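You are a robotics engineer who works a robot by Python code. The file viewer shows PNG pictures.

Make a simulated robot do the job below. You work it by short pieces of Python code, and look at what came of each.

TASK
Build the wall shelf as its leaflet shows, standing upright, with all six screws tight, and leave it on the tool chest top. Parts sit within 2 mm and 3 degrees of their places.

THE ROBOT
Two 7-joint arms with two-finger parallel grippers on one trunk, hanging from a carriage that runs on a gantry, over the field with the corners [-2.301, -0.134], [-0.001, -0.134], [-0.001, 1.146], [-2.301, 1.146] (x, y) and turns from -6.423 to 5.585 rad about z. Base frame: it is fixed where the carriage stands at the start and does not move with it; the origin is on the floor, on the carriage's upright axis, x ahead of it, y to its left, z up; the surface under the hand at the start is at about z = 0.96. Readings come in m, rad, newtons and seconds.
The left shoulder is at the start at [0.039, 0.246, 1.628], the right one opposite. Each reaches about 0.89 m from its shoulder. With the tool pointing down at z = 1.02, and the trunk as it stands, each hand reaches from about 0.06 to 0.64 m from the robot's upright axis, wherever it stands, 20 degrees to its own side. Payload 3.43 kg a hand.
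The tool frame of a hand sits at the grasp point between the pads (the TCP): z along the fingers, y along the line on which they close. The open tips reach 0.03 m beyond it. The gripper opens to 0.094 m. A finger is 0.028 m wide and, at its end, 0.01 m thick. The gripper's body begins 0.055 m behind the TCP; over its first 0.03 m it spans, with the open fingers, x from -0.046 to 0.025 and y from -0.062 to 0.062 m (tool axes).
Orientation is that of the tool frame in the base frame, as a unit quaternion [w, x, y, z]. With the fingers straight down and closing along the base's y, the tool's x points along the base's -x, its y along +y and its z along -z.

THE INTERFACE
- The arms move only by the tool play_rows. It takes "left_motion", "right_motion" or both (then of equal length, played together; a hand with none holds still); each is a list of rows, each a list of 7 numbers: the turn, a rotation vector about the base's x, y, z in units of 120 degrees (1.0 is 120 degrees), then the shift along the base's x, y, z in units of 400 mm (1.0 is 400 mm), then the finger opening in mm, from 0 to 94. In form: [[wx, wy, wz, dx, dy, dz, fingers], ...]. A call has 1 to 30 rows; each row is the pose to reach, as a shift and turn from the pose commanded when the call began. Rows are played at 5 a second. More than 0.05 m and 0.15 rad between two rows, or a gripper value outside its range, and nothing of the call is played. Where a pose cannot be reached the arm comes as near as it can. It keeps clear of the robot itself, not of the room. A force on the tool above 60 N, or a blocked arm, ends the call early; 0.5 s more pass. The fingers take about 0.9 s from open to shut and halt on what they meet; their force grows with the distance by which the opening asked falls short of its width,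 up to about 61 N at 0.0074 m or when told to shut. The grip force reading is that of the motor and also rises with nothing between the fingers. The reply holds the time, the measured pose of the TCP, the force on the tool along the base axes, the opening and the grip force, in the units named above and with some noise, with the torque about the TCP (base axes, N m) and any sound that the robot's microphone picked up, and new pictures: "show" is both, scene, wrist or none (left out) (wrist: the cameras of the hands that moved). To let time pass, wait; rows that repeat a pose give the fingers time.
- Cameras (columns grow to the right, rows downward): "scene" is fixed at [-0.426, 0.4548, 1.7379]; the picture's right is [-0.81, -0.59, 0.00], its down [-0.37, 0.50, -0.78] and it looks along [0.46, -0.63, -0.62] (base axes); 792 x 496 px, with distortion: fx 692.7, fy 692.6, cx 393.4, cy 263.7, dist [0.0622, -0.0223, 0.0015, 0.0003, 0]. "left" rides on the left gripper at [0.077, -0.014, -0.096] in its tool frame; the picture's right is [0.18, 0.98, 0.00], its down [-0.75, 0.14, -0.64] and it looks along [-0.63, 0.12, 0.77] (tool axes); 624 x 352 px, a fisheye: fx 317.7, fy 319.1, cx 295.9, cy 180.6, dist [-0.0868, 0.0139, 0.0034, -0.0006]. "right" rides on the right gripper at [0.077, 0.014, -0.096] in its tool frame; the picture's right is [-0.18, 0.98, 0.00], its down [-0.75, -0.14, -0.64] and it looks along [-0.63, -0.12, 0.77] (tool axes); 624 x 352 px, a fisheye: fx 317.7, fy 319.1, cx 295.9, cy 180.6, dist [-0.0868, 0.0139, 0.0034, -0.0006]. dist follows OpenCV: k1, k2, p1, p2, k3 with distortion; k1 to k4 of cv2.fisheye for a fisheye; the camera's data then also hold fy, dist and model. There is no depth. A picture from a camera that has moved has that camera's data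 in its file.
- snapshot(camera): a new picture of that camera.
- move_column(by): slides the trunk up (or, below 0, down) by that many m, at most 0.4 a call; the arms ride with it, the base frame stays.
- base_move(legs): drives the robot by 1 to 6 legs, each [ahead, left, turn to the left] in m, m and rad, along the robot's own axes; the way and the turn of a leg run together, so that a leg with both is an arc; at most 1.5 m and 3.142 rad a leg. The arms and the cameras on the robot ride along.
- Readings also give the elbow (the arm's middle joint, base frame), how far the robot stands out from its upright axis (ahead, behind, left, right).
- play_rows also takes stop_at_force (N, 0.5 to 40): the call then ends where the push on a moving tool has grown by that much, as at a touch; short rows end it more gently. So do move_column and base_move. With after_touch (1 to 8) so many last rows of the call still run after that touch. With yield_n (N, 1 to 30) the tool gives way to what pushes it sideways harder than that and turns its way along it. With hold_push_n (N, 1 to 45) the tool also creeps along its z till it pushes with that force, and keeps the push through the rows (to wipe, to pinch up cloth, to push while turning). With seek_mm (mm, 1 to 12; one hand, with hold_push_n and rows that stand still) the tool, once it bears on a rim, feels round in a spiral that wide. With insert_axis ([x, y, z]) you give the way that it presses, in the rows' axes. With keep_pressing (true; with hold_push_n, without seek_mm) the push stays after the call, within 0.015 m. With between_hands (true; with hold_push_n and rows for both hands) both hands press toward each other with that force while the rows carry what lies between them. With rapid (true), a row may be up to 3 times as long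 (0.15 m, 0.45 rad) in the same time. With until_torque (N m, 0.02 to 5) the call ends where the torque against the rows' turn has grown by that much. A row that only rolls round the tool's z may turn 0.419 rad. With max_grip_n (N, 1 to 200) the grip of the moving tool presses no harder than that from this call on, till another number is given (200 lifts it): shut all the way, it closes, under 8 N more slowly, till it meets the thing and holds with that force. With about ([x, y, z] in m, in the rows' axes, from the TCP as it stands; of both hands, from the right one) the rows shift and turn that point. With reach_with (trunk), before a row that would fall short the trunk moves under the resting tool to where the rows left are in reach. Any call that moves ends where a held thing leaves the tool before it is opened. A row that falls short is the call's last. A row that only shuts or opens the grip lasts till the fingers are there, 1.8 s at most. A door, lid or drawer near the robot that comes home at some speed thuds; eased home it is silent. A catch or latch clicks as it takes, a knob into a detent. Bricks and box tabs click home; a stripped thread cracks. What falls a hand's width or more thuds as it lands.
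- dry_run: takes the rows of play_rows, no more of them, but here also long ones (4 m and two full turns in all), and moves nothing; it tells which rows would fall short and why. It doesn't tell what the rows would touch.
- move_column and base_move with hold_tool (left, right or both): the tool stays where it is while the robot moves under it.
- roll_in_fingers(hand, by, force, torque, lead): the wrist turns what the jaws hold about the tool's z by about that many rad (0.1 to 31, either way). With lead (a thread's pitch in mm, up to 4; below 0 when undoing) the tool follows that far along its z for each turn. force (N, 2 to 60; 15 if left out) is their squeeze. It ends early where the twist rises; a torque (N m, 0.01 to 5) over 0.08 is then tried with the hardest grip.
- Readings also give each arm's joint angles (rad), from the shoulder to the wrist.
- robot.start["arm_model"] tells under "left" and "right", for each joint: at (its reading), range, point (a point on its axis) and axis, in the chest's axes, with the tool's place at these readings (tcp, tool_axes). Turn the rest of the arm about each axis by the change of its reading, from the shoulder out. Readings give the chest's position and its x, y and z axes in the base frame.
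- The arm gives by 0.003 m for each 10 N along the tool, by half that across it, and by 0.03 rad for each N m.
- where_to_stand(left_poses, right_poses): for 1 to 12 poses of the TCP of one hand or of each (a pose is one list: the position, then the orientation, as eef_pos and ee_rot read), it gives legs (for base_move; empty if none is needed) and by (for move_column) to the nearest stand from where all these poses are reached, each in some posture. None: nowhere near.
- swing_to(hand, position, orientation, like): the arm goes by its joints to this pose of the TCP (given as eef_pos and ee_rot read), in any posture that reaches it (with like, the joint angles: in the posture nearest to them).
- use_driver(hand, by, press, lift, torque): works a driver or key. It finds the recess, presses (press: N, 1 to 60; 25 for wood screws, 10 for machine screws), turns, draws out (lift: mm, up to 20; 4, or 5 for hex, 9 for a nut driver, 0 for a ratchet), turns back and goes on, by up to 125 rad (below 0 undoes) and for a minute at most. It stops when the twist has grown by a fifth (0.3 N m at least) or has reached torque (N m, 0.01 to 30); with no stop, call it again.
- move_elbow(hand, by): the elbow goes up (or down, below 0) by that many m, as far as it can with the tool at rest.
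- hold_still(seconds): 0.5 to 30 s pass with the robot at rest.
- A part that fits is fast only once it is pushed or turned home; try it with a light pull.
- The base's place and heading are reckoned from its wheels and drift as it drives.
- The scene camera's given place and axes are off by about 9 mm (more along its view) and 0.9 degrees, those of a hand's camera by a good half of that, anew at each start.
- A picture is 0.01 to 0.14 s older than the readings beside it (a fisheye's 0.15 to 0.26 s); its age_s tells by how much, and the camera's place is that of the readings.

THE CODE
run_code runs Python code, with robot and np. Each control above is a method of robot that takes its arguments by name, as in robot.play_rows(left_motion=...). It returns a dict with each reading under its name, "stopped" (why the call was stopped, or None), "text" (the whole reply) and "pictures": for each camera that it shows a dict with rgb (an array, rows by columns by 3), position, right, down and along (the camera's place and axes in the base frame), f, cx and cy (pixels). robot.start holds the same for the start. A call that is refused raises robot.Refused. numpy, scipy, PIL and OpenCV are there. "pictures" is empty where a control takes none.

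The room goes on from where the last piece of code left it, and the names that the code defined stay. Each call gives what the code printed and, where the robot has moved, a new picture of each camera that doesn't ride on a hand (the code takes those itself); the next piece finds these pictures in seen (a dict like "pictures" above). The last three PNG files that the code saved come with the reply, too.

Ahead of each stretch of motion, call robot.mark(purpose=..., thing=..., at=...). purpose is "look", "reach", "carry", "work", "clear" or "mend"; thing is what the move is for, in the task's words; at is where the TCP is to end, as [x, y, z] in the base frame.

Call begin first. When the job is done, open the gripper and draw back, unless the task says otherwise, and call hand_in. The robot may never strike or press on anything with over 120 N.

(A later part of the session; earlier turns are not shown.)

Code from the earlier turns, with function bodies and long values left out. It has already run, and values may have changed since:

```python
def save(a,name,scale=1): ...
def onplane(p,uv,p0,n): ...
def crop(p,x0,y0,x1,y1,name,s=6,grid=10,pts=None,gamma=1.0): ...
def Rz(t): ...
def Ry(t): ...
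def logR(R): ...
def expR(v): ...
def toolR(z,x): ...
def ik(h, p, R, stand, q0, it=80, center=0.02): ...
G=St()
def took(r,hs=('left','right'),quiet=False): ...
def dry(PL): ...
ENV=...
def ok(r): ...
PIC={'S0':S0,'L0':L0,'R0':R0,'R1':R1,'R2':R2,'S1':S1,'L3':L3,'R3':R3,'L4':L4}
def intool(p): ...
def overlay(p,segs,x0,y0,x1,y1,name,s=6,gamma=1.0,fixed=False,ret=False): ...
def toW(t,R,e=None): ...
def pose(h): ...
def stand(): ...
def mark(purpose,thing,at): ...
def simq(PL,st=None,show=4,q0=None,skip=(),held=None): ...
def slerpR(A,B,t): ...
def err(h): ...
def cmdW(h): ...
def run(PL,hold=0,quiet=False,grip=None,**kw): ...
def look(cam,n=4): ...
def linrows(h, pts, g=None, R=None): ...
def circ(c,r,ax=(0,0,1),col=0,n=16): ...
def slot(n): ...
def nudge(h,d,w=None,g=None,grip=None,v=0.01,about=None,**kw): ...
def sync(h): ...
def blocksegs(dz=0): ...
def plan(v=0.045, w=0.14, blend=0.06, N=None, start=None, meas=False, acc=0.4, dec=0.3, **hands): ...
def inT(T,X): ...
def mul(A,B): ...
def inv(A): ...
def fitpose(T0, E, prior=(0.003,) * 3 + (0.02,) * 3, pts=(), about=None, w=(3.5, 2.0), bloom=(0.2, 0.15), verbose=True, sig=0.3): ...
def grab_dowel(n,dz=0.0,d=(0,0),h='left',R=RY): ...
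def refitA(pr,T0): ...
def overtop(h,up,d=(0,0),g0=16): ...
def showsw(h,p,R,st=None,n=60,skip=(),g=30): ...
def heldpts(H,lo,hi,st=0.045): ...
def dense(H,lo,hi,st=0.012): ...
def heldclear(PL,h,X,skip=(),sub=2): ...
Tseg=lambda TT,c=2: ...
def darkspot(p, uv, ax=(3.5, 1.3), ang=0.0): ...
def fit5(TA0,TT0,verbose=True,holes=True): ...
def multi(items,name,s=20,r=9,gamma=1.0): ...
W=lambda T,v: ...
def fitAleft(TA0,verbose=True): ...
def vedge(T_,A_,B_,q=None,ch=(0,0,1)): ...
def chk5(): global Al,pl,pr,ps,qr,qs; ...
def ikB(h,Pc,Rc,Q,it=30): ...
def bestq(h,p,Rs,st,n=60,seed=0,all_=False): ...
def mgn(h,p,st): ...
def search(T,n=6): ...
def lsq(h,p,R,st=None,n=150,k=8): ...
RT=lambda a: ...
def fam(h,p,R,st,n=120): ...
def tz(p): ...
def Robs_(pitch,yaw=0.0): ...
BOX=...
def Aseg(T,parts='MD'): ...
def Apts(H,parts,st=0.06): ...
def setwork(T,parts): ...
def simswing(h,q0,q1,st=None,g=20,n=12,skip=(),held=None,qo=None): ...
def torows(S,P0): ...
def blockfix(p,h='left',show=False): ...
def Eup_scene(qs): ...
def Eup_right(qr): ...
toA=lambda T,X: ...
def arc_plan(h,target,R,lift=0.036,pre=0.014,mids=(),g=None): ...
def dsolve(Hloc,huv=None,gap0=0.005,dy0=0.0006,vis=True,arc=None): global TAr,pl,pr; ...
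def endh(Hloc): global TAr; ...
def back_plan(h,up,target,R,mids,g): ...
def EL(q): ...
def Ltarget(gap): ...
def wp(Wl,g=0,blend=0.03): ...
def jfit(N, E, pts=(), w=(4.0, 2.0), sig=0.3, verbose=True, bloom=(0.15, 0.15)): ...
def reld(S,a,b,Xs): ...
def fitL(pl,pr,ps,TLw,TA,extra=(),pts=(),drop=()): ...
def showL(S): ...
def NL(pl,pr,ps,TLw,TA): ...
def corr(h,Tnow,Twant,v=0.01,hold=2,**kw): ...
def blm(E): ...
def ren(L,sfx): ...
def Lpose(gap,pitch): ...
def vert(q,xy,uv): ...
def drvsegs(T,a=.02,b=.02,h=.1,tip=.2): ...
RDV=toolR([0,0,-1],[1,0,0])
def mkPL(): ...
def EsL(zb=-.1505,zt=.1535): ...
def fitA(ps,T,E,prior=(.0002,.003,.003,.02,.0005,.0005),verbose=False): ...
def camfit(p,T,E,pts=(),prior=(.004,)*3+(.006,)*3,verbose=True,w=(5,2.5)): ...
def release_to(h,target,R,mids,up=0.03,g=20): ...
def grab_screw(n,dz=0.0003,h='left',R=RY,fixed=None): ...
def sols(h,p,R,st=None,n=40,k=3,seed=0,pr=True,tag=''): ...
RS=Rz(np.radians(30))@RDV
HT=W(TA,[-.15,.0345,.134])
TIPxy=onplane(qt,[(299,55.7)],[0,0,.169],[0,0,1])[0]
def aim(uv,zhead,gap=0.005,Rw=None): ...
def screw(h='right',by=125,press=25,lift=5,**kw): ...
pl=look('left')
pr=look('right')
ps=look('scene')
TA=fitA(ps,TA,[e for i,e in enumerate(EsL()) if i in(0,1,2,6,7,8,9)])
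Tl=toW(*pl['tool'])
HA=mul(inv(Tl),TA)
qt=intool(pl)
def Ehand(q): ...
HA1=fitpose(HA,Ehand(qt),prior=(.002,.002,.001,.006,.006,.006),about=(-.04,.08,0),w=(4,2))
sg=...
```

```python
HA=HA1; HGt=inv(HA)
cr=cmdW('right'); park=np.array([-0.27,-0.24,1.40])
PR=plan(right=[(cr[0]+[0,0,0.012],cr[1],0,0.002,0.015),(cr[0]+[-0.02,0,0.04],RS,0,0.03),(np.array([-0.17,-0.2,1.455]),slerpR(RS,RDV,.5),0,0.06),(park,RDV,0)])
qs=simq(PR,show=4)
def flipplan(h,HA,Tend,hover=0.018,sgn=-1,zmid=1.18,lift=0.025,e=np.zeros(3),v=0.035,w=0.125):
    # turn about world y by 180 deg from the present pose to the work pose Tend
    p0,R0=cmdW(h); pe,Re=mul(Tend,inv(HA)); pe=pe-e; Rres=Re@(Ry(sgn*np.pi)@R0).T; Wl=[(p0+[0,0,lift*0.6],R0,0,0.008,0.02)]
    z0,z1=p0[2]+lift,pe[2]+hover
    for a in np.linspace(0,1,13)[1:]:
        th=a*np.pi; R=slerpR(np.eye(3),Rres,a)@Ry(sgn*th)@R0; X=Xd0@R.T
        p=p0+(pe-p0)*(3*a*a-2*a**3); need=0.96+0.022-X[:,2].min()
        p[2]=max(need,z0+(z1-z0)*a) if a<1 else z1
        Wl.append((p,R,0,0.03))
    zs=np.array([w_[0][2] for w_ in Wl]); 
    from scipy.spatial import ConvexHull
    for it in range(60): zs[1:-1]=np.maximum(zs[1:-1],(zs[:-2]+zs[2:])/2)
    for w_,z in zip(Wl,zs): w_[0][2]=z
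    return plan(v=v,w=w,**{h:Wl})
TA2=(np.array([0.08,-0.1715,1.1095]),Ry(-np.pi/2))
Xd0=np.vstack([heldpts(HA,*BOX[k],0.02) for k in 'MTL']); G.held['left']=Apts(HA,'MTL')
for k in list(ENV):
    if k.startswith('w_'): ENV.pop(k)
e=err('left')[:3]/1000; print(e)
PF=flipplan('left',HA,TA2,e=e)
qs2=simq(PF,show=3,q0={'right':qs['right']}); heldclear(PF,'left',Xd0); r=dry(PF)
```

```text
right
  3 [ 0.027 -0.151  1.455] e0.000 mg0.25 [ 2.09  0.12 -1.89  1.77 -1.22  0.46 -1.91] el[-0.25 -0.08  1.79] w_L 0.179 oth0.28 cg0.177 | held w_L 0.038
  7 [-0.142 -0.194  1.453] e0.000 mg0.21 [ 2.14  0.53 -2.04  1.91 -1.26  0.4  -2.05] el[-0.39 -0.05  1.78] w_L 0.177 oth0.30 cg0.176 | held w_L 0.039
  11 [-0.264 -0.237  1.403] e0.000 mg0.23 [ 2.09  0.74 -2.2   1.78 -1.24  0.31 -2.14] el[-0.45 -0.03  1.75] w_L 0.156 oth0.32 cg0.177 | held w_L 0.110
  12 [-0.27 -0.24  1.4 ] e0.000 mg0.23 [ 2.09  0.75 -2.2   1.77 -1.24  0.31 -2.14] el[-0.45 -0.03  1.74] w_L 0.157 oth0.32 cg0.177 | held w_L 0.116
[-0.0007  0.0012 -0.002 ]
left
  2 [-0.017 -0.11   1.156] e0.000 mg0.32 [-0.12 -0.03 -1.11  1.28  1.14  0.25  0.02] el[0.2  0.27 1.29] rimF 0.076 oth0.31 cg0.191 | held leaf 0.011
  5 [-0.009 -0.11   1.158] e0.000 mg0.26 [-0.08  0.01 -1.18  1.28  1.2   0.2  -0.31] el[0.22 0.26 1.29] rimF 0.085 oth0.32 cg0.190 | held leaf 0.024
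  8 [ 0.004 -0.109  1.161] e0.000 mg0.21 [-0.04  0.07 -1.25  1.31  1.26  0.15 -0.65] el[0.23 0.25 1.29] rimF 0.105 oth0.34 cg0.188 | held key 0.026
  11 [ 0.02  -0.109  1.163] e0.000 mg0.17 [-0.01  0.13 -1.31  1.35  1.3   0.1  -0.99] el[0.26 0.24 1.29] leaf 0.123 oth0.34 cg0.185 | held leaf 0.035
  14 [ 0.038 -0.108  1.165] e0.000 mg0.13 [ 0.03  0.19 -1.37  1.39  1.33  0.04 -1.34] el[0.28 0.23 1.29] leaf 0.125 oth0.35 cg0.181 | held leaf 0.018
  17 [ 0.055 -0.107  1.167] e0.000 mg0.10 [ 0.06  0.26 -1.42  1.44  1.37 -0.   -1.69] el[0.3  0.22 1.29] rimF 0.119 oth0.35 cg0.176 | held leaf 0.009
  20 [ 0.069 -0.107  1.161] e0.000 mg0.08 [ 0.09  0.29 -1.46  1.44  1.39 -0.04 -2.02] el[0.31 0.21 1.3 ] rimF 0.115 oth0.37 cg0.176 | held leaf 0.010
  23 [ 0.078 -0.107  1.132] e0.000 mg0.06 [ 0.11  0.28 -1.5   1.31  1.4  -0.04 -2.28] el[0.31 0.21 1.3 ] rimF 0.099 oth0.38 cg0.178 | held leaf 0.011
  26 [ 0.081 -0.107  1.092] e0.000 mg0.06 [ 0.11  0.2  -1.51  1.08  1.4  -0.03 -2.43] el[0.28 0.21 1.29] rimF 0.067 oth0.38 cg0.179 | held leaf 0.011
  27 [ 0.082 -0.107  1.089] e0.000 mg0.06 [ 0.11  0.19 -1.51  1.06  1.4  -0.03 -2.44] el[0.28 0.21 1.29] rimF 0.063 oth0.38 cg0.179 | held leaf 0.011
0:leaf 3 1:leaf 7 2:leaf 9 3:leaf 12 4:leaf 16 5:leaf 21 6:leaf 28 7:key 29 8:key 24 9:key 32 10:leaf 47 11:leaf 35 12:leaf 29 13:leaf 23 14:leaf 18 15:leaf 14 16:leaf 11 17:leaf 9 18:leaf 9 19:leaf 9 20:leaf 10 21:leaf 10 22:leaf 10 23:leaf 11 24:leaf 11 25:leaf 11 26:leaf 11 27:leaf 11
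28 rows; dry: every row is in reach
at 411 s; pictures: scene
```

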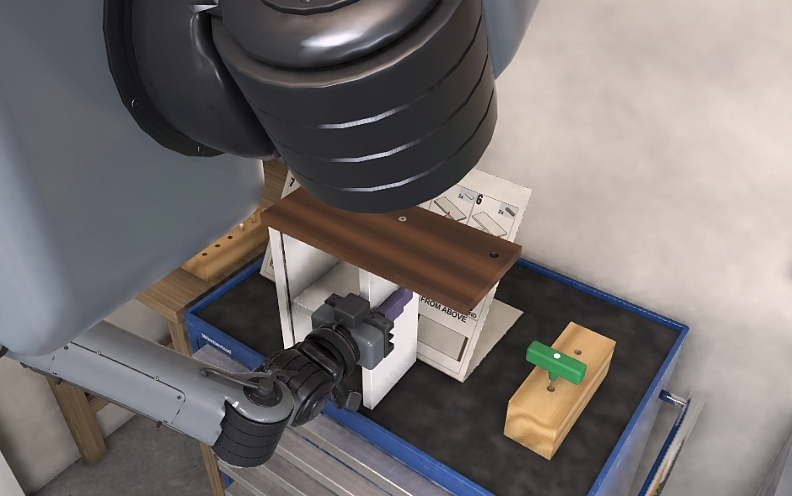

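```python
def flipplan(h,HA,Tend,hover=0.023,sgn=-1,lift=0.032,e=np.zeros(3),v=0.035,w=0.125,clr=0.030,yb=0.004):
    p0,R0=cmdW(h); pe,Re=mul(Tend,inv(HA)); pe=pe-e; Rres=Re@(Ry(sgn*np.pi)@R0).T; Wl=[(p0+[0,0.001,lift*0.6],R0,0,0.008,0.02)]
    z0,z1=p0[2]+lift,pe[2]+hover
    for a in np.linspace(0,1,13)[1:]:
        th=a*np.pi; R=slerpR(np.eye(3),Rres,min(1,2*a))@Ry(sgn*th)@R0; X=Xd0@R.T
        p=p0+(pe-p0)*(3*a*a-2*a**3)+[0,yb*np.sin(np.pi*a)**0.5 if a<1 else 0,0]; need=0.96+clr-X[:,2].min()
        p[2]=max(need,z0+(z1-z0)*a) if a<1 else z1
        Wl.append((p,R,0,0.03))
    zs=np.array([w_[0][2] for w_ in Wl])
    for it in range(60): zs[1:-1]=np.maximum(zs[1:-1],(zs[:-2]+zs[2:])/2)
    for w_,z in zip(Wl,zs): w_[0][2]=z
    return plan(v=v,w=w,**{h:Wl})
def merge(A,B,delay):
    # B starts `delay` rows after A
    (ha,(Pa,Sa)),=A.items(); (hb,(Pb,Sb)),=B.items(); n=max(len(Sa),delay+len(Sb))
    return {ha:(Pa,list(Sa)+[Sa[-1]]*(n-len(Sa))),hb:(Pb,[Pb]*delay+list(Sb)+[Sb[-1]]*(n-delay-len(Sb)))}
PF=flipplan('left',HA,TA2,e=e); heldclear(PF,'left',Xd0)
PL=merge(PR,PF,9); r=dry(PL)
mark('carry','electric driver',park); ok(run({'right':(PR['right'][0],PR['right'][1])},quiet=True))
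mark('carry','wall shelf',mul(TA2,inv(HA))[0]); ok(run(PF,hold=2))
pl=look('left'); ps=look('scene'); Tl=toW(*pl['tool']); Tn=mul(Tl,HA); print(Tn[0],logR(Tn[1]@TA2[1].T))
sg=Aseg(Tn,'MDTL')+[([-0.12,-0.177,.96],[.32,-0.177,.96],4),([-.33,-0.036,.97],[.33,-0.036,.97],4)]
overlay(ps,sg,190,160,470,420,'s.png',s=4); overlay(pl,sg,0,0,624,352,'l.png',s=2)
```

```text
0:leaf 3 1:leaf 9 2:leaf 13 3:leaf 17 4:leaf 21 5:leaf 27 6:leaf 33 7:key 35 8:key 28 9:key 31 10:key 46 11:leaf 42 12:leaf 36 13:leaf 30 14:leaf 25 15:leaf 21 16:leaf 18 17:leaf 17 18:leaf 16 19:leaf 16 20:leaf 17 21:leaf 17 22:leaf 17 23:leaf 17 24:leaf 16 25:leaf 15 26:leaf 14 27:leaf 13
37 rows; dry: every row is in reach
t 420.8 stopped: None
  > left_mean force: [0.26, -0.28, -12.03]
  > right_mean force: [-0.08, -0.29, -3.36]
  > left joints allow a turn about the tool's z of: [0.524, -4.363]
  > stops so far: 1
  left p [0.0813, -0.1064, 1.0914] F [-0.1, 0.1, -11.7] T [0.04, -0.57, 0.0] open 0.0193 gf 61.0 q [-0.028, 0.18, -1.237, 1.155, 1.236, 0.176, -2.576] el [0.2733, 0.2473, 1.2922]
  pose left [ 0.0812 -0.1054  1.0904] err [-0.5  1.1 -3.3 -0.6 -4.2  2.6]
[ 0.0802 -0.1715  1.1313] [-0.0006 -0.0042  0.0026]
at 421 s; pictures: scene, s.png, l.png
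```

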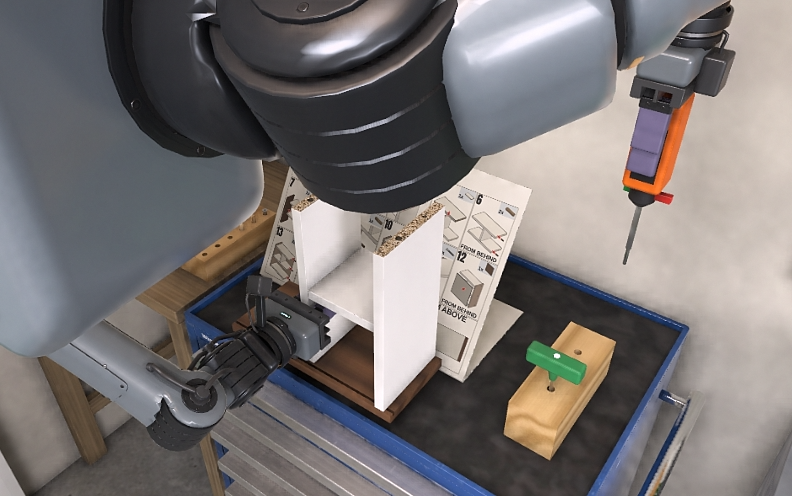

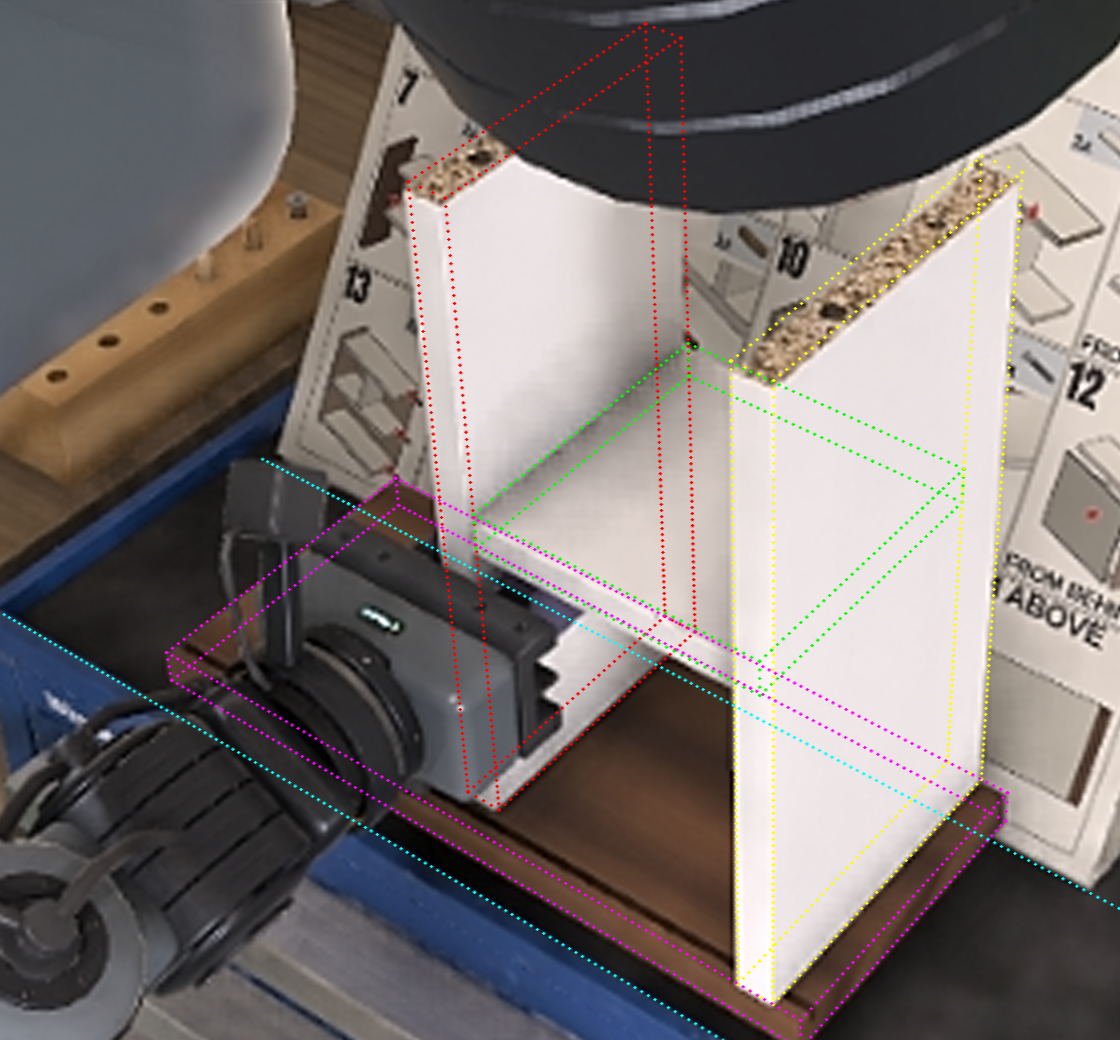

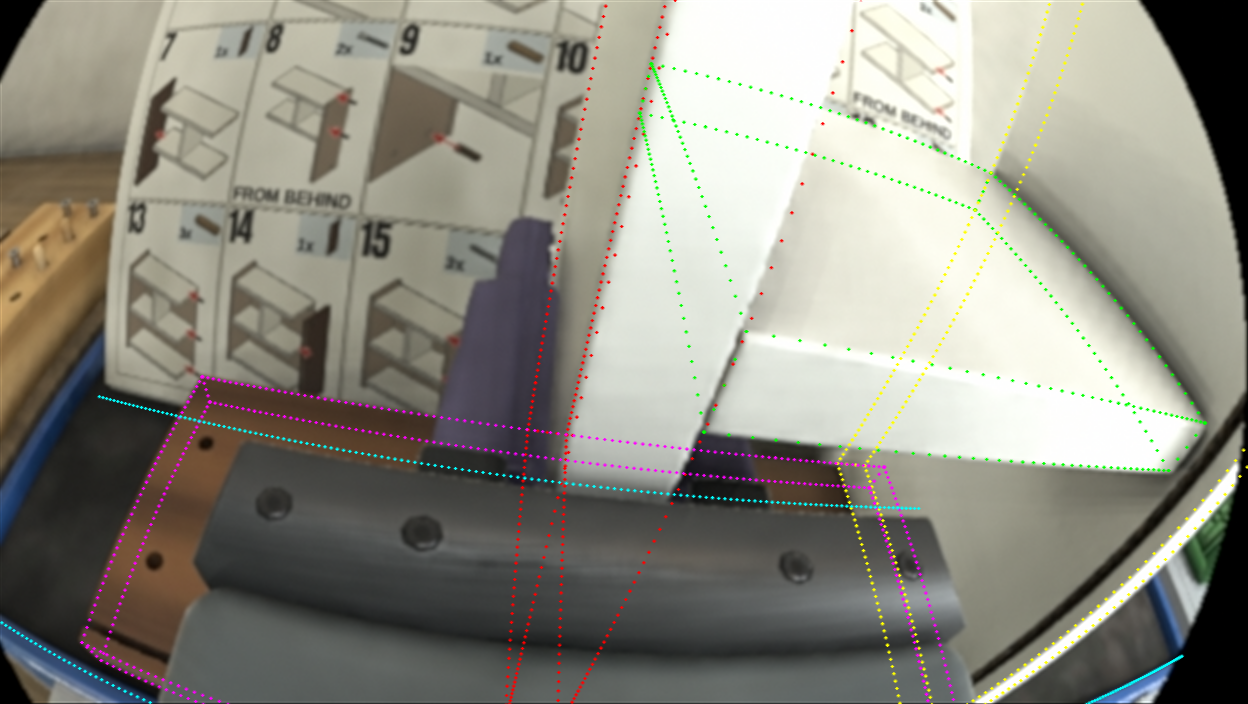

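```python
zb,zt=-.1505,.153
def Edn(): return [('s','A',[-.12,.13,.1265],[.12,.13,.1265]),('s','A',[-.12,0,.1415],[.06,0,.1415]),('s','A',[-.135,.01,.1415],[-.135,.12,.1415]),('s','A',[-.15,.01,zt],[-.15,.12,zt]),('s','A',[.135,.01,.1415],[.135,.12,.1415]),('s','A',[.02,.117,-.0075],[.125,.117,-.0075]),('s','A',[-.135,.02,.0075],[-.135,.11,.0075]),('s','A',[-.15,.13,.03],[-.15,.13,.14])]
Tf=fitA(ps,Tn,Edn(),prior=(.0015,.002,.002,.008,.008,.008),verbose=True); print(Tf[0],logR(Tf[1]@TA2[1].T))
print(G.empty, slot('b2'))
```

```text
s [ 0. -0. -0. -0.  0. -0.]
A [ 0.52  2.57  0.9   4.05 -7.05  8.82]
bloom 0.04 [(14, 0.07, 0.11), (14, -0.16, 0.13), (14, -0.04, 0.13), (14, -0.41, 0.2), (14, 0.04, 0.26), (14, -0.11, 0.15), (14, 0.23, 0.12), (14, -0.14, 0.06)]
[ 0.0796 -0.1687  1.1328] [-0.0095 -0.0112  0.0067]
['b0', 'a0', 'a1', 'a2', 'c0', 'b4', 'b1', 'c1'] [ 0.4225 -0.1904  1.0147]
at 421 s; pictures: none, as the robot has not moved
```

```python
p0,R0=cmdW('left'); R1=expR(np.array([0.005,0.008,-0.004]))@R0
r=run(linrows('left',[(p0+[0,-0.0012,-0.014],0.005),(p0+[0,-0.0012,-0.032],0.004)],R=R1),stop_at_force=12)
pl=look('left'); ps=look('scene'); Tl=toW(*pl['tool']); Tn=mul(Tl,HA); print(Tn[0],logR(Tn[1]@TA2[1].T))
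Tf=fitA(ps,(np.r_[Tn[0][:2],1.1095],Rz(logR(Tn[1]@TA2[1].T)[2])@TA2[1]),Edn(),prior=(.001,.003,.003,.01,.002,.002),verbose=True); print(Tf[0],logR(Tf[1]@TA2[1].T))
```

```text
t 422.8 stopped: stopped in row 8 (left hand): the force on the tool changed by as much as was asked; the commanded pose now lies on the row's line, as far along as the tool got
  > left joints allow a turn about the tool's z of: [0.698, -4.014]
  > stops so far: 1
  > stopped in row 8 (left hand): the force on the tool changed by as much as was asked; the commanded pose now lies on the row's line, as far along as the tool got
  left p [0.0796, -0.1073, 1.0697] F [0.4, 0.5, -9.3] T [-0.12, -0.42, -0.03] open 0.0193 gf 61.3 q [-0.024, 0.115, -1.203, 1.016, 1.229, 0.23, -2.499] el [0.2528, 0.2413, 1.2844]
  pose left [ 0.0795 -0.1074  1.0694] err [0. 0. 0. 0. 0. 0.]
[ 0.0791 -0.1736  1.1101] [0.0021 0.0071 0.0036]
s [ 0. -0. -0.  0.  0. -0.]
A [ 0.56  2.23  0.06  4.65 -4.9   0.67]
bloom 0.06 [(14, 0.16, 0.09), (13, -0.1, 0.16), (14, -0.11, 0.15), (13, -0.29, 0.58), (13, -0.03, 0.26), (14, -0.16, 0.14), (14, 0.25, 0.11), (14, -0.07, 0.17)]
[ 0.0793 -0.1711  1.1104] [-0.0007 -0.0049  0.0082]
at 423 s; pictures: scene
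```

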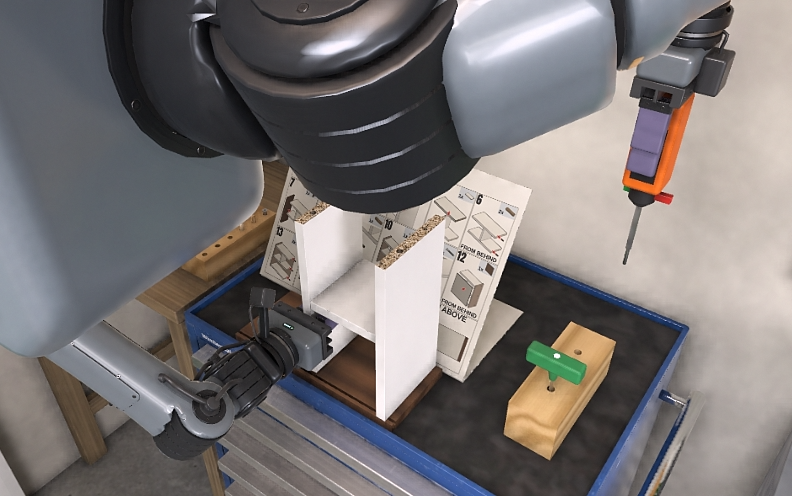

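```python
TA=(np.r_[Tf[0][:2],1.1095],Rz(0.008)@Ry(-np.pi/2)); setwork(TA,'MDTL'); G.held['left']=None
RX=toolR([0,0,-1],[-1,0,0])
c=cmdW('left'); pa=c[0]+[0,0,-0.002]; pb=pa-c[1][:,2]*0.095
st=stand(); ql=ik('left',pb,c[1],st,np.array(G.r['left_joint angles']),30,0.0)[0]; print(ql)
hv=np.r_[slot('b2')[:2],1.075]+[-0.004,0.001,0]
PL=plan(start={'left':(pa,c[1],36.0)},left=[(pb,c[1],36,0.025),(np.array([0.22,0.0,1.10]),slerpR(c[1],RX,0.3),30,0.08),(np.array([0.39,-0.14,1.125]),slerpR(c[1],RX,0.85),20,0.06),(hv,RX,20)])
PL={'left':((c[0],c[1],0.0),[(pa,c[1],0.0),(pa,c[1],36.0)]+PL['left'][1])}
qs=simq(PL,show=2); r=dry(PL)
```

```text
[-0.1795  0.154  -1.266   1.0901  1.3641  0.3046 -2.5071]
left
  1 [ 0.079 -0.107  1.067] e0.000 mg0.24 [-0.03  0.11 -1.2   1.01  1.23  0.23 -2.49] el[0.25 0.24 1.29] w_M -0.005 oth0.38 cg0.176 
  3 [ 0.079 -0.065  1.068] e0.000 mg0.18 [-0.1   0.14 -1.23  1.06  1.29  0.26 -2.51] el[0.26 0.27 1.29] w_M 0.007 oth0.38 cg0.173 
  5 [ 0.111 -0.01   1.075] e0.000 mg0.18 [-0.16  0.37 -1.34  1.34  1.28  0.18 -2.64] el[0.33 0.29 1.3 ] w_M 0.013 oth0.38 cg0.177 
  7 [ 0.172 -0.005  1.089] e0.000 mg0.22 [-0.12  0.71 -1.41  1.67  1.12 -0.   -2.78] el[0.44 0.28 1.35] w_M 0.054 oth0.38 cg0.184 
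  9 [ 0.225 -0.013  1.1  ] e0.000 mg0.19 [-0.02  0.98 -1.44  1.87  0.88 -0.15 -2.81] el[0.51 0.26 1.41] w_L 0.092 oth0.38 cg0.188 
  11 [ 0.268 -0.04   1.107] e0.000 mg0.26 [ 0.14  1.19 -1.42  1.96  0.52 -0.27 -2.74] el[0.55 0.23 1.47] w_L 0.096 oth0.38 cg0.190 
  13 [ 0.309 -0.073  1.113] e0.000 mg0.36 [ 0.34  1.29 -1.36  1.96  0.05 -0.31 -2.64] el[0.56 0.21 1.51] block 0.090 oth0.38 cg0.190 
  15 [ 0.349 -0.106  1.119] e0.000 mg0.39 [ 0.54  1.27 -1.3   1.86 -0.43 -0.28 -2.61] el[0.56 0.18 1.52] block 0.071 oth0.38 cg0.190 
  17 [ 0.386 -0.14   1.118] e0.000 mg0.30 [ 0.72  1.15 -1.28  1.65 -0.83 -0.25 -2.71] el[0.54 0.14 1.51] block 0.062 oth0.38 cg0.190 
  19 [ 0.411 -0.176  1.089] e0.000 mg0.11 [ 0.86  0.93 -1.34  1.31 -1.05 -0.26 -2.89] el[0.5  0.08 1.48] block 0.037 oth0.38 cg0.191 
  21 [ 0.418 -0.189  1.075] e0.000 mg0.02 [ 0.9   0.83 -1.38  1.15 -1.09 -0.26 -2.98] el[0.48 0.05 1.48] block 0.025 oth0.38 cg0.191 
22 rows; dry: every row is in reach
at 423 s; pictures: scene
```

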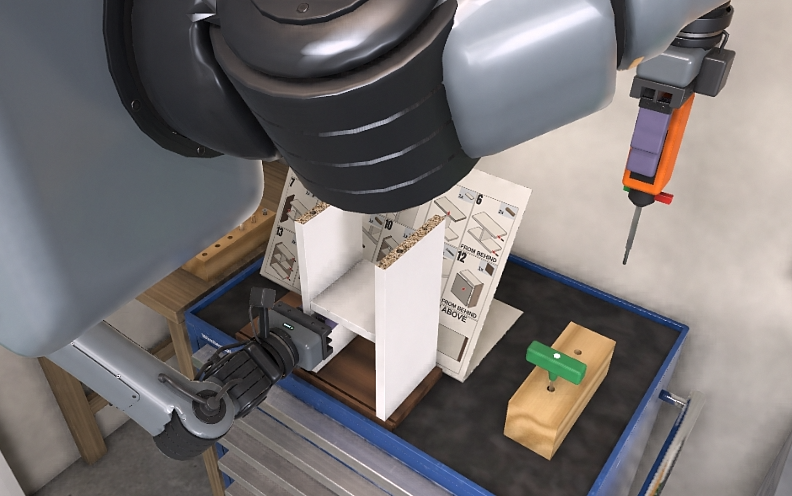

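```python
RX=RDV; pb=pa-c[1][:,2]*0.102
PL=plan(start={'left':(pa,c[1],36.0)},left=[(pb,c[1],36,0.02),(np.array([0.22,0.005,1.10]),slerpR(c[1],RX,0.3),30,0.08),(np.array([0.39,-0.14,1.125]),slerpR(c[1],RX,0.85),20,0.06),(hv,RX,20)])
PL={'left':((c[0],c[1],0.0),[(pa,c[1],0.0),(pa,c[1],36.0)]+PL['left'][1])}
qs=simq(PL,show=2); r=dry(PL)
```

```text
left
  1 [ 0.079 -0.107  1.067] e0.000 mg0.24 [-0.03  0.11 -1.2   1.01  1.23  0.23 -2.49] el[0.25 0.24 1.29] w_M -0.005 oth0.38 cg0.176 
  3 [ 0.079 -0.064  1.068] e0.000 mg0.18 [-0.1   0.14 -1.23  1.06  1.29  0.26 -2.51] el[0.26 0.27 1.29] w_M 0.007 oth0.38 cg0.173 
  5 [ 0.106 -0.003  1.074] e0.000 mg0.10 [-0.22  0.23 -1.25  1.25  1.36  0.21 -2.51] el[0.29 0.31 1.3 ] w_M 0.016 oth0.38 cg0.173 
  7 [0.167 0.001 1.088] e0.000 mg0.13 [-0.29  0.39 -1.19  1.55  1.34 -0.03 -2.48] el[0.34 0.33 1.31] w_M 0.060 oth0.38 cg0.182 
  9 [ 0.222 -0.007  1.099] e0.000 mg0.17 [-0.33  0.51 -1.09  1.79  1.29 -0.3  -2.43] el[0.38 0.34 1.33] w_M 0.091 oth0.38 cg0.188 
  11 [ 0.266 -0.034  1.107] e0.000 mg0.27 [-0.31  0.59 -0.95  1.93  1.2  -0.64 -2.32] el[0.41 0.32 1.34] w_M 0.094 oth0.38 cg0.189 
  13 [ 0.307 -0.069  1.113] e0.000 mg0.52 [-0.27  0.67 -0.75  1.99  0.91 -1.01 -2.05] el[0.43 0.3  1.35] block 0.090 oth0.38 cg0.176 
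  15 [ 0.347 -0.104  1.119] e0.000 mg0.55 [-0.33  0.44 -0.2   1.97  0.16 -1.24 -1.74] el[0.38 0.32 1.32] block 0.070 oth0.38 cg0.158 
  17 [ 0.386 -0.139  1.118] e0.000 mg0.52 [-0.12  0.12  0.19  1.79 -0.14 -1.46 -1.82] el[0.29 0.25 1.29] block 0.063 oth0.38 cg0.152 
  19 [ 0.41  -0.175  1.089] e0.000 mg0.46 [ 0.12  0.07  0.32  1.48 -0.14 -1.55 -1.85] el[0.28 0.18 1.29] block 0.037 oth0.38 cg0.150 
  21 [ 0.418 -0.189  1.075] e0.000 mg0.46 [ 0.22  0.08  0.35  1.32 -0.13 -1.55 -1.85] el[0.29 0.15 1.3 ] block 0.025 oth0.38 cg0.150 
22 rows; dry: every row is in reach
at 423 s; pictures: scene
```

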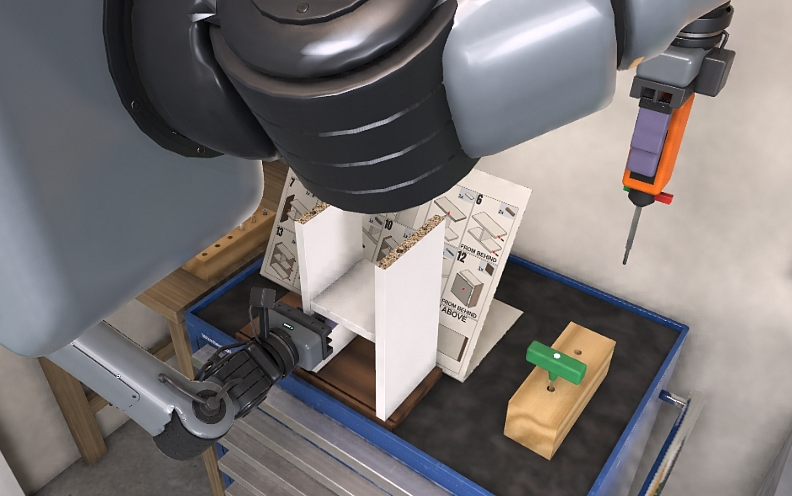

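```python
RX=toolR([0,0,-1],[0,-1,0])
PL=plan(start={'left':(pa,c[1],36.0)},left=[(pb,c[1],36,0.02),(np.array([0.24,0.005,1.11]),slerpR(c[1],RX,0.2),30,0.08),(np.array([0.41,-0.12,1.135]),slerpR(c[1],RX,0.75),20,0.06),(hv,RX,20)])
PL={'left':((c[0],c[1],0.0),[(pa,c[1],0.0),(pa,c[1],36.0)]+PL['left'][1])}
qs=simq(PL,show=2); r=dry(PL)
```

```text
left
  1 [ 0.079 -0.107  1.067] e0.000 mg0.24 [-0.03  0.11 -1.2   1.01  1.23  0.23 -2.49] el[0.25 0.24 1.29] w_M -0.005 oth0.38 cg0.176 
  3 [ 0.079 -0.063  1.068] e0.000 mg0.17 [-0.1   0.14 -1.23  1.06  1.29  0.26 -2.51] el[0.26 0.27 1.29] w_M 0.007 oth0.38 cg0.173 
  5 [ 0.117 -0.003  1.078] e0.000 mg0.13 [-0.2   0.32 -1.3   1.32  1.33  0.19 -2.57] el[0.32 0.31 1.3 ] w_M 0.018 oth0.38 cg0.175 
  7 [ 0.204 -0.001  1.1  ] e0.000 mg0.23 [-0.23  0.66 -1.29  1.7   1.24 -0.05 -2.6 ] el[0.42 0.31 1.35] w_M 0.093 oth0.38 cg0.185 
  9 [ 0.281 -0.026  1.116] e0.000 mg0.48 [-0.17  0.98 -1.22  1.95  0.99 -0.39 -2.47] el[0.51 0.28 1.41] w_L 0.115 oth0.38 cg0.190 
  11 [ 0.337 -0.067  1.124] e0.000 mg0.47 [-0.01  1.22 -1.11  2.04  0.41 -0.66 -2.03] el[0.55 0.25 1.48] block 0.084 oth0.38 cg0.183 
  13 [ 0.39  -0.108  1.129] e0.000 mg0.58 [ 0.22  1.27 -0.95  1.93 -0.42 -0.61 -1.53] el[0.56 0.21 1.51] block 0.076 oth0.38 cg0.173 
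  15 [ 0.414 -0.154  1.106] e0.000 mg0.48 [ 0.48  1.03 -0.9   1.56 -0.99 -0.5  -1.46] el[0.53 0.15 1.46] block 0.054 oth0.38 cg0.174 
  17 [ 0.418 -0.185  1.079] e0.000 mg0.28 [ 0.66  0.82 -0.95  1.17 -1.19 -0.47 -1.55] el[0.48 0.09 1.44] block 0.029 oth0.38 cg0.176 
  18 [ 0.418 -0.189  1.075] e0.000 mg0.26 [ 0.69  0.78 -0.96  1.1  -1.21 -0.47 -1.57] el[0.47 0.08 1.44] block 0.025 oth0.38 cg0.177 
19 rows; dry: every row is in reach
at 423 s; pictures: scene
```

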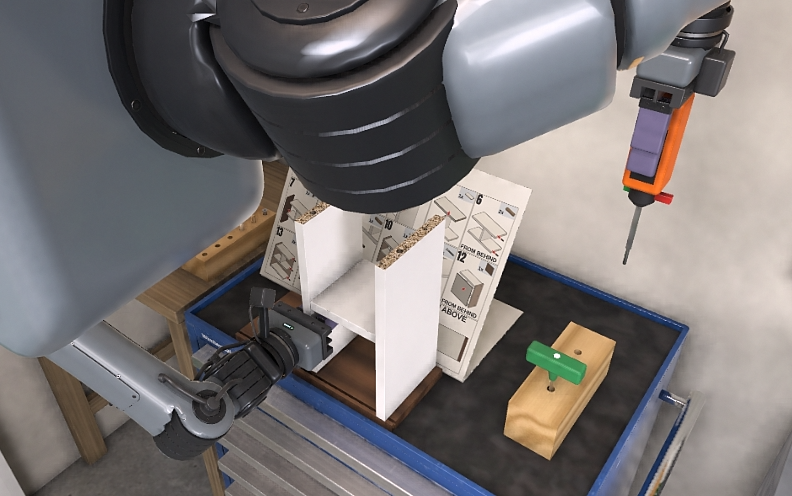

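```python
mark('reach','dowel',hv); ok(run(PL,hold=1))
pl=look('left'); ps=look('scene'); pt,Rt=blockfix(pl,'left'); print(pt,logR(Rt@RX.T))
overlay(pl,blocksegs(),200,20,400,200,'l.png',s=5)
TA=fitA(ps,TA,Edn()+[('s','A',[-.15,.13,-.14],[-.15,.13,0]),('s','A',[-.135,.02,zb],[-.135,.11,zb])],prior=(.0005,.003,.003,.01,.001,.001),verbose=True); print(TA[0],logR(TA[1]@TA2[1].T)); setwork(TA,'MDTL')
HB=W(TA,[-.135,.09,-.130]); overlay(ps,Aseg(TA,'L')+circ(HB,.004,col=1)+circ(W(TA,[-.135,.0345,-.130]),.0035,col=1),220,270,340,370,'s.png',s=9)
```

```text
t 427.9 stopped: None
  > left joints allow a turn about the tool's z of: [1.571, -6.283]
  > stops so far: 1
  left p [0.4196, -0.1899, 1.075] F [0.9, 0.2, -0.2] T [0.0, 0.01, -0.02] open 0.0203 gf 0.1 q [0.642, 0.75, -0.84, 1.072, -1.234, -0.532, -1.641] el [0.4631, 0.08, 1.4313]
  pose left [ 0.4188 -0.1903  1.0746] err [ 0.3 -0.9 -0.4  1.1  3.5 -6.3]
4 marks [9. 1.]
shift [ 4.91  0.02  0.37  0.44 -0.01 -3.21] sd [0.37 0.42 0.72 1.95 1.97 1.76] res [-0.2  0.5 -0.6 -0.   0.2  0.3  0.4 -0.7]
[ 0.4239 -0.1902  1.075 ] [ 0.0015  0.0035 -0.0095]
s [-0.  0.  0.  0.  0.  0.]
A [-0.23 -0.42 -0.37 -8.87 -1.64  4.54]
bloom -0.08 [(14, 0.16, 0.11), (13, -0.2, 0.17), (14, -0.12, 0.05), (14, -0.15, 0.66), (14, -0.53, 0.51), (14, -0.56, 0.14), (14, 0.43, 0.08), (14, -0.2, 0.09), (14, -0.21, 0.05), (14, -0.23, 0.05)]
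[ 0.0791 -0.1721  1.1097] [-0.0045 -0.0017 -0.0009]
at 428 s; pictures: scene, l.png, s.png
```

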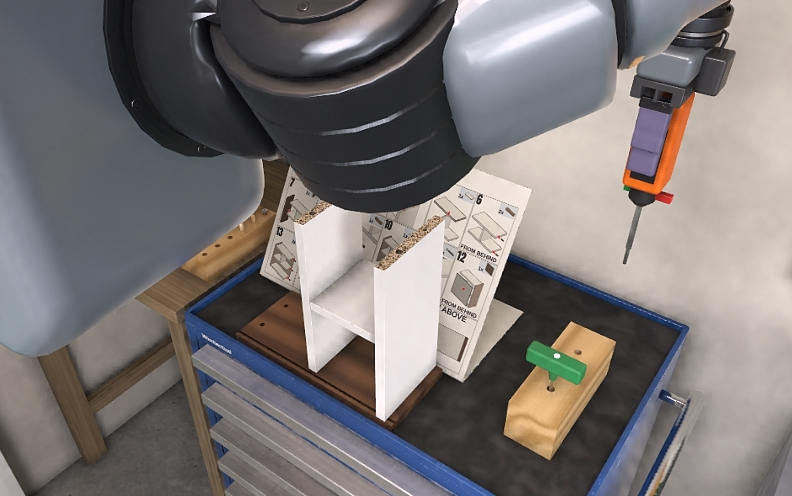

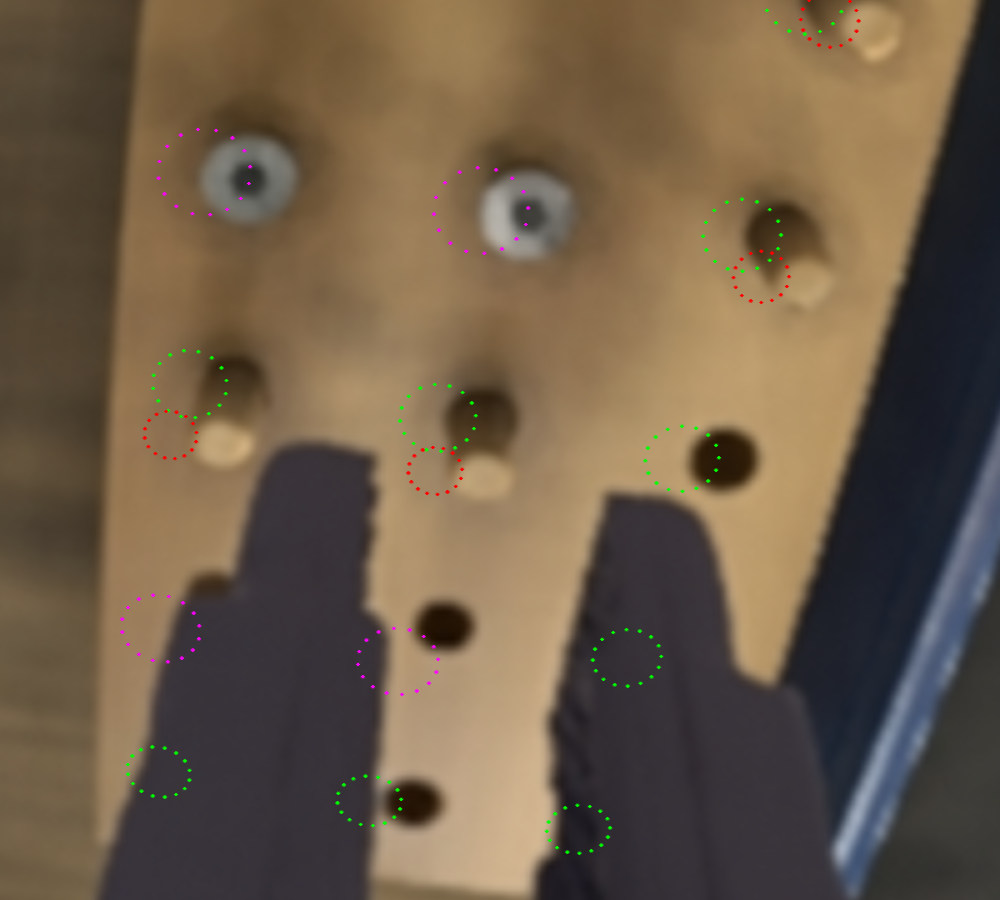

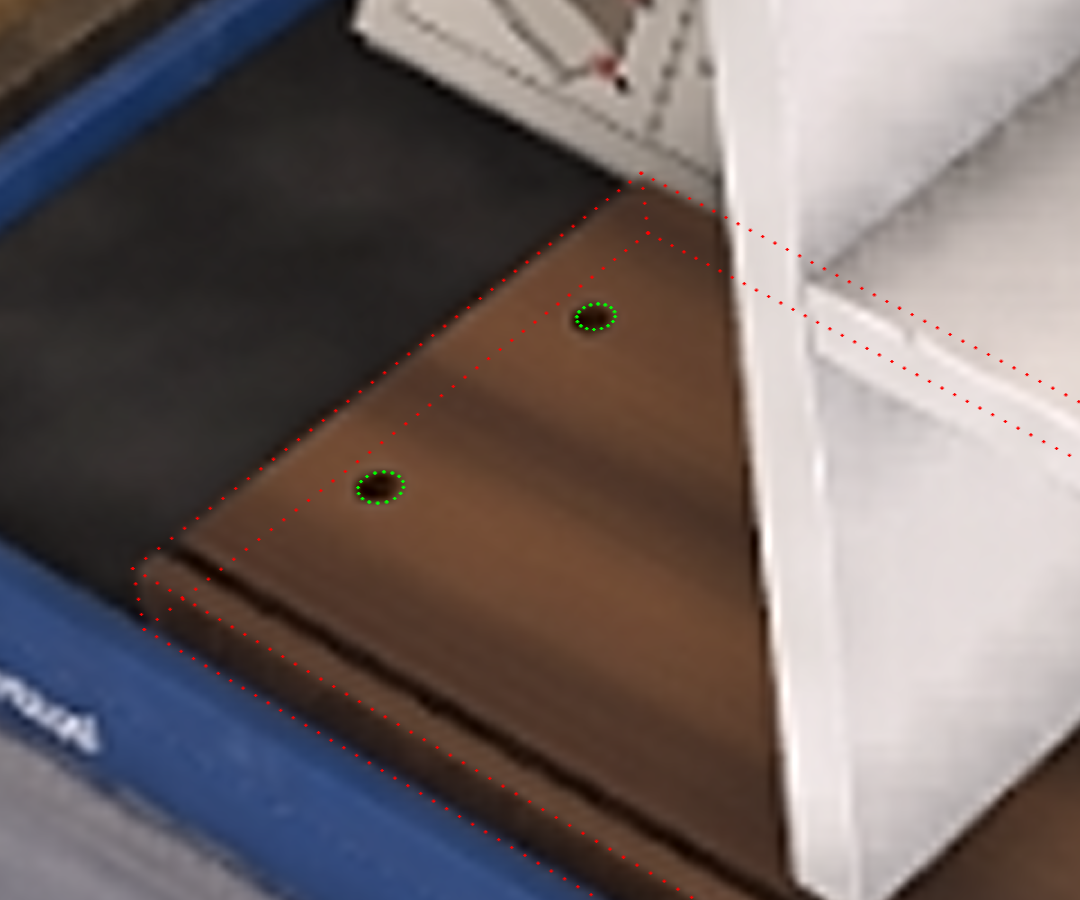

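```python
r=grab_dowel('b2',dz=-0.0003,R=RX)
RB=Rz(np.radians(55))@RX
tg=HB+[0.003,0,0.008]-RB@G.dw
PL=arc_plan('left',tg,RB,mids=[(0.33,-0.13,1.105)])
qs=simq(PL,show=2); r=dry(PL)
```

```text
4 marks [9. 1.]
shift [ 4.91  0.03  0.37  0.42 -0.02 -3.19] sd [0.37 0.42 0.72 1.95 1.97 1.76] res [-0.2  0.5 -0.6 -0.   0.2  0.3  0.4 -0.7]
true [ 0.4239 -0.1902  1.075 ] [ 0.0015  0.0035 -0.0095]
6 marks [9. 0.]
shift [ 4.18  0.41  0.91 -0.77  0.58 -7.65] sd [0.28 0.26 0.38 1.85 1.9  1.37] res [-0.4  0.4 -0.7 -0.3  0.7 -0.  -0.4 -0.4 -0.   0.6  0.3 -0.4]
gripped 0.0059 true [ 0.4216 -0.1894  1.0386] [0.0023 0.0042 0.0053] dowel tip in tool [ 0.0011 -0.0011  0.0489] F [0.3, -0.5, -0.2]
left
  1 [ 0.421 -0.189  1.068] e0.000 mg0.25 [ 0.64  0.75 -0.84  1.06 -1.22 -0.53 -1.64] el[0.46 0.08 1.43] block 0.018 oth0.38 cg0.177 | held block -0.002
  3 [ 0.371 -0.157  1.091] e0.000 mg0.13 [ 0.53  0.78 -0.76  1.35 -1.33 -0.62 -1.18] el[0.47 0.11 1.42] block 0.041 oth0.38 cg0.165 | held block 0.022
  5 [ 0.31  -0.124  1.09 ] e0.000 mg0.06 [ 0.43  0.73 -0.73  1.52 -1.4  -0.73 -0.72] el[0.46 0.12 1.39] block 0.063 oth0.38 cg0.151 | held block 0.071
  7 [ 0.248 -0.098  1.064] e0.000 mg0.10 [ 0.36  0.62 -0.76  1.55 -1.37 -0.86 -0.39] el[0.43 0.13 1.37] w_L 0.058 oth0.38 cg0.139 | held w_L 0.041
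  9 [ 0.211 -0.083  1.039] e0.000 mg0.17 [ 0.32  0.55 -0.78  1.52 -1.29 -0.93 -0.26] el[0.4  0.14 1.35] w_L 0.033 oth0.38 cg0.133 | held w_L 0.013
  10 [ 0.211 -0.083  1.031] e0.000 mg0.22 [ 0.31  0.54 -0.79  1.5  -1.25 -0.93 -0.3 ] el[0.4  0.14 1.35] w_L 0.025 oth0.38 cg0.133 | held w_L 0.005
11 rows; dry: every row is in reach
at 430 s; pictures: scene
```

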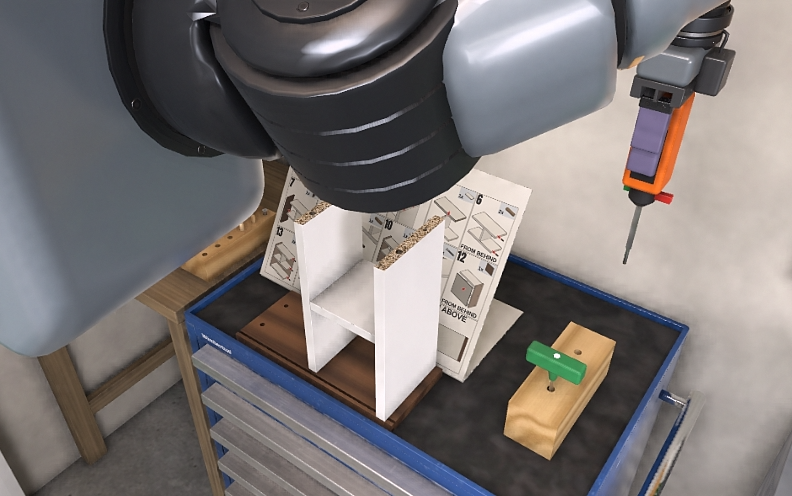

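```python
mark('carry','dowel',tg); ok(run(PL,hold=2))
pl=look('left'); ps=look('scene'); qt=intool(pl)
sg=Aseg(TA,'MDTL')+circ(HB,.004,col=1)+circ(W(TA,[-.135,.0345,-.130]),.0035,col=1)
overlay(pl,sg,100,0,500,240,'l.png',s=3); crop(pl,272,90,322,145,'l2.png',s=14,grid=5,gamma=.7); overlay(ps,circ(HB,.004,col=1),240,290,290,340,'s.png',s=14)
```

```text
t 432.3 stopped: None
  > left_mean force: [-0.08, -0.01, -0.29]
  > right_mean force: [0.38, 0.04, -3.32]
  > left joints allow a turn about the tool's z of: [3.491, -6.109]
  > stops so far: 1
  left p [0.2081, -0.0831, 1.0304] F [-0.1, 1.2, -0.7] T [0.04, -0.03, 0.01] open 0.0059 gf 61.4 q [0.431, 0.59, -0.986, 1.494, -1.197, -0.834, -0.199] el [0.413, 0.1127, 1.3647]
  pose left [ 0.2082 -0.0839  1.0296] err [-2.7 -0.8 -1.8  0.7 -5.9  4.7]
at 432 s; pictures: scene, l.png, l2.png, s.png
```

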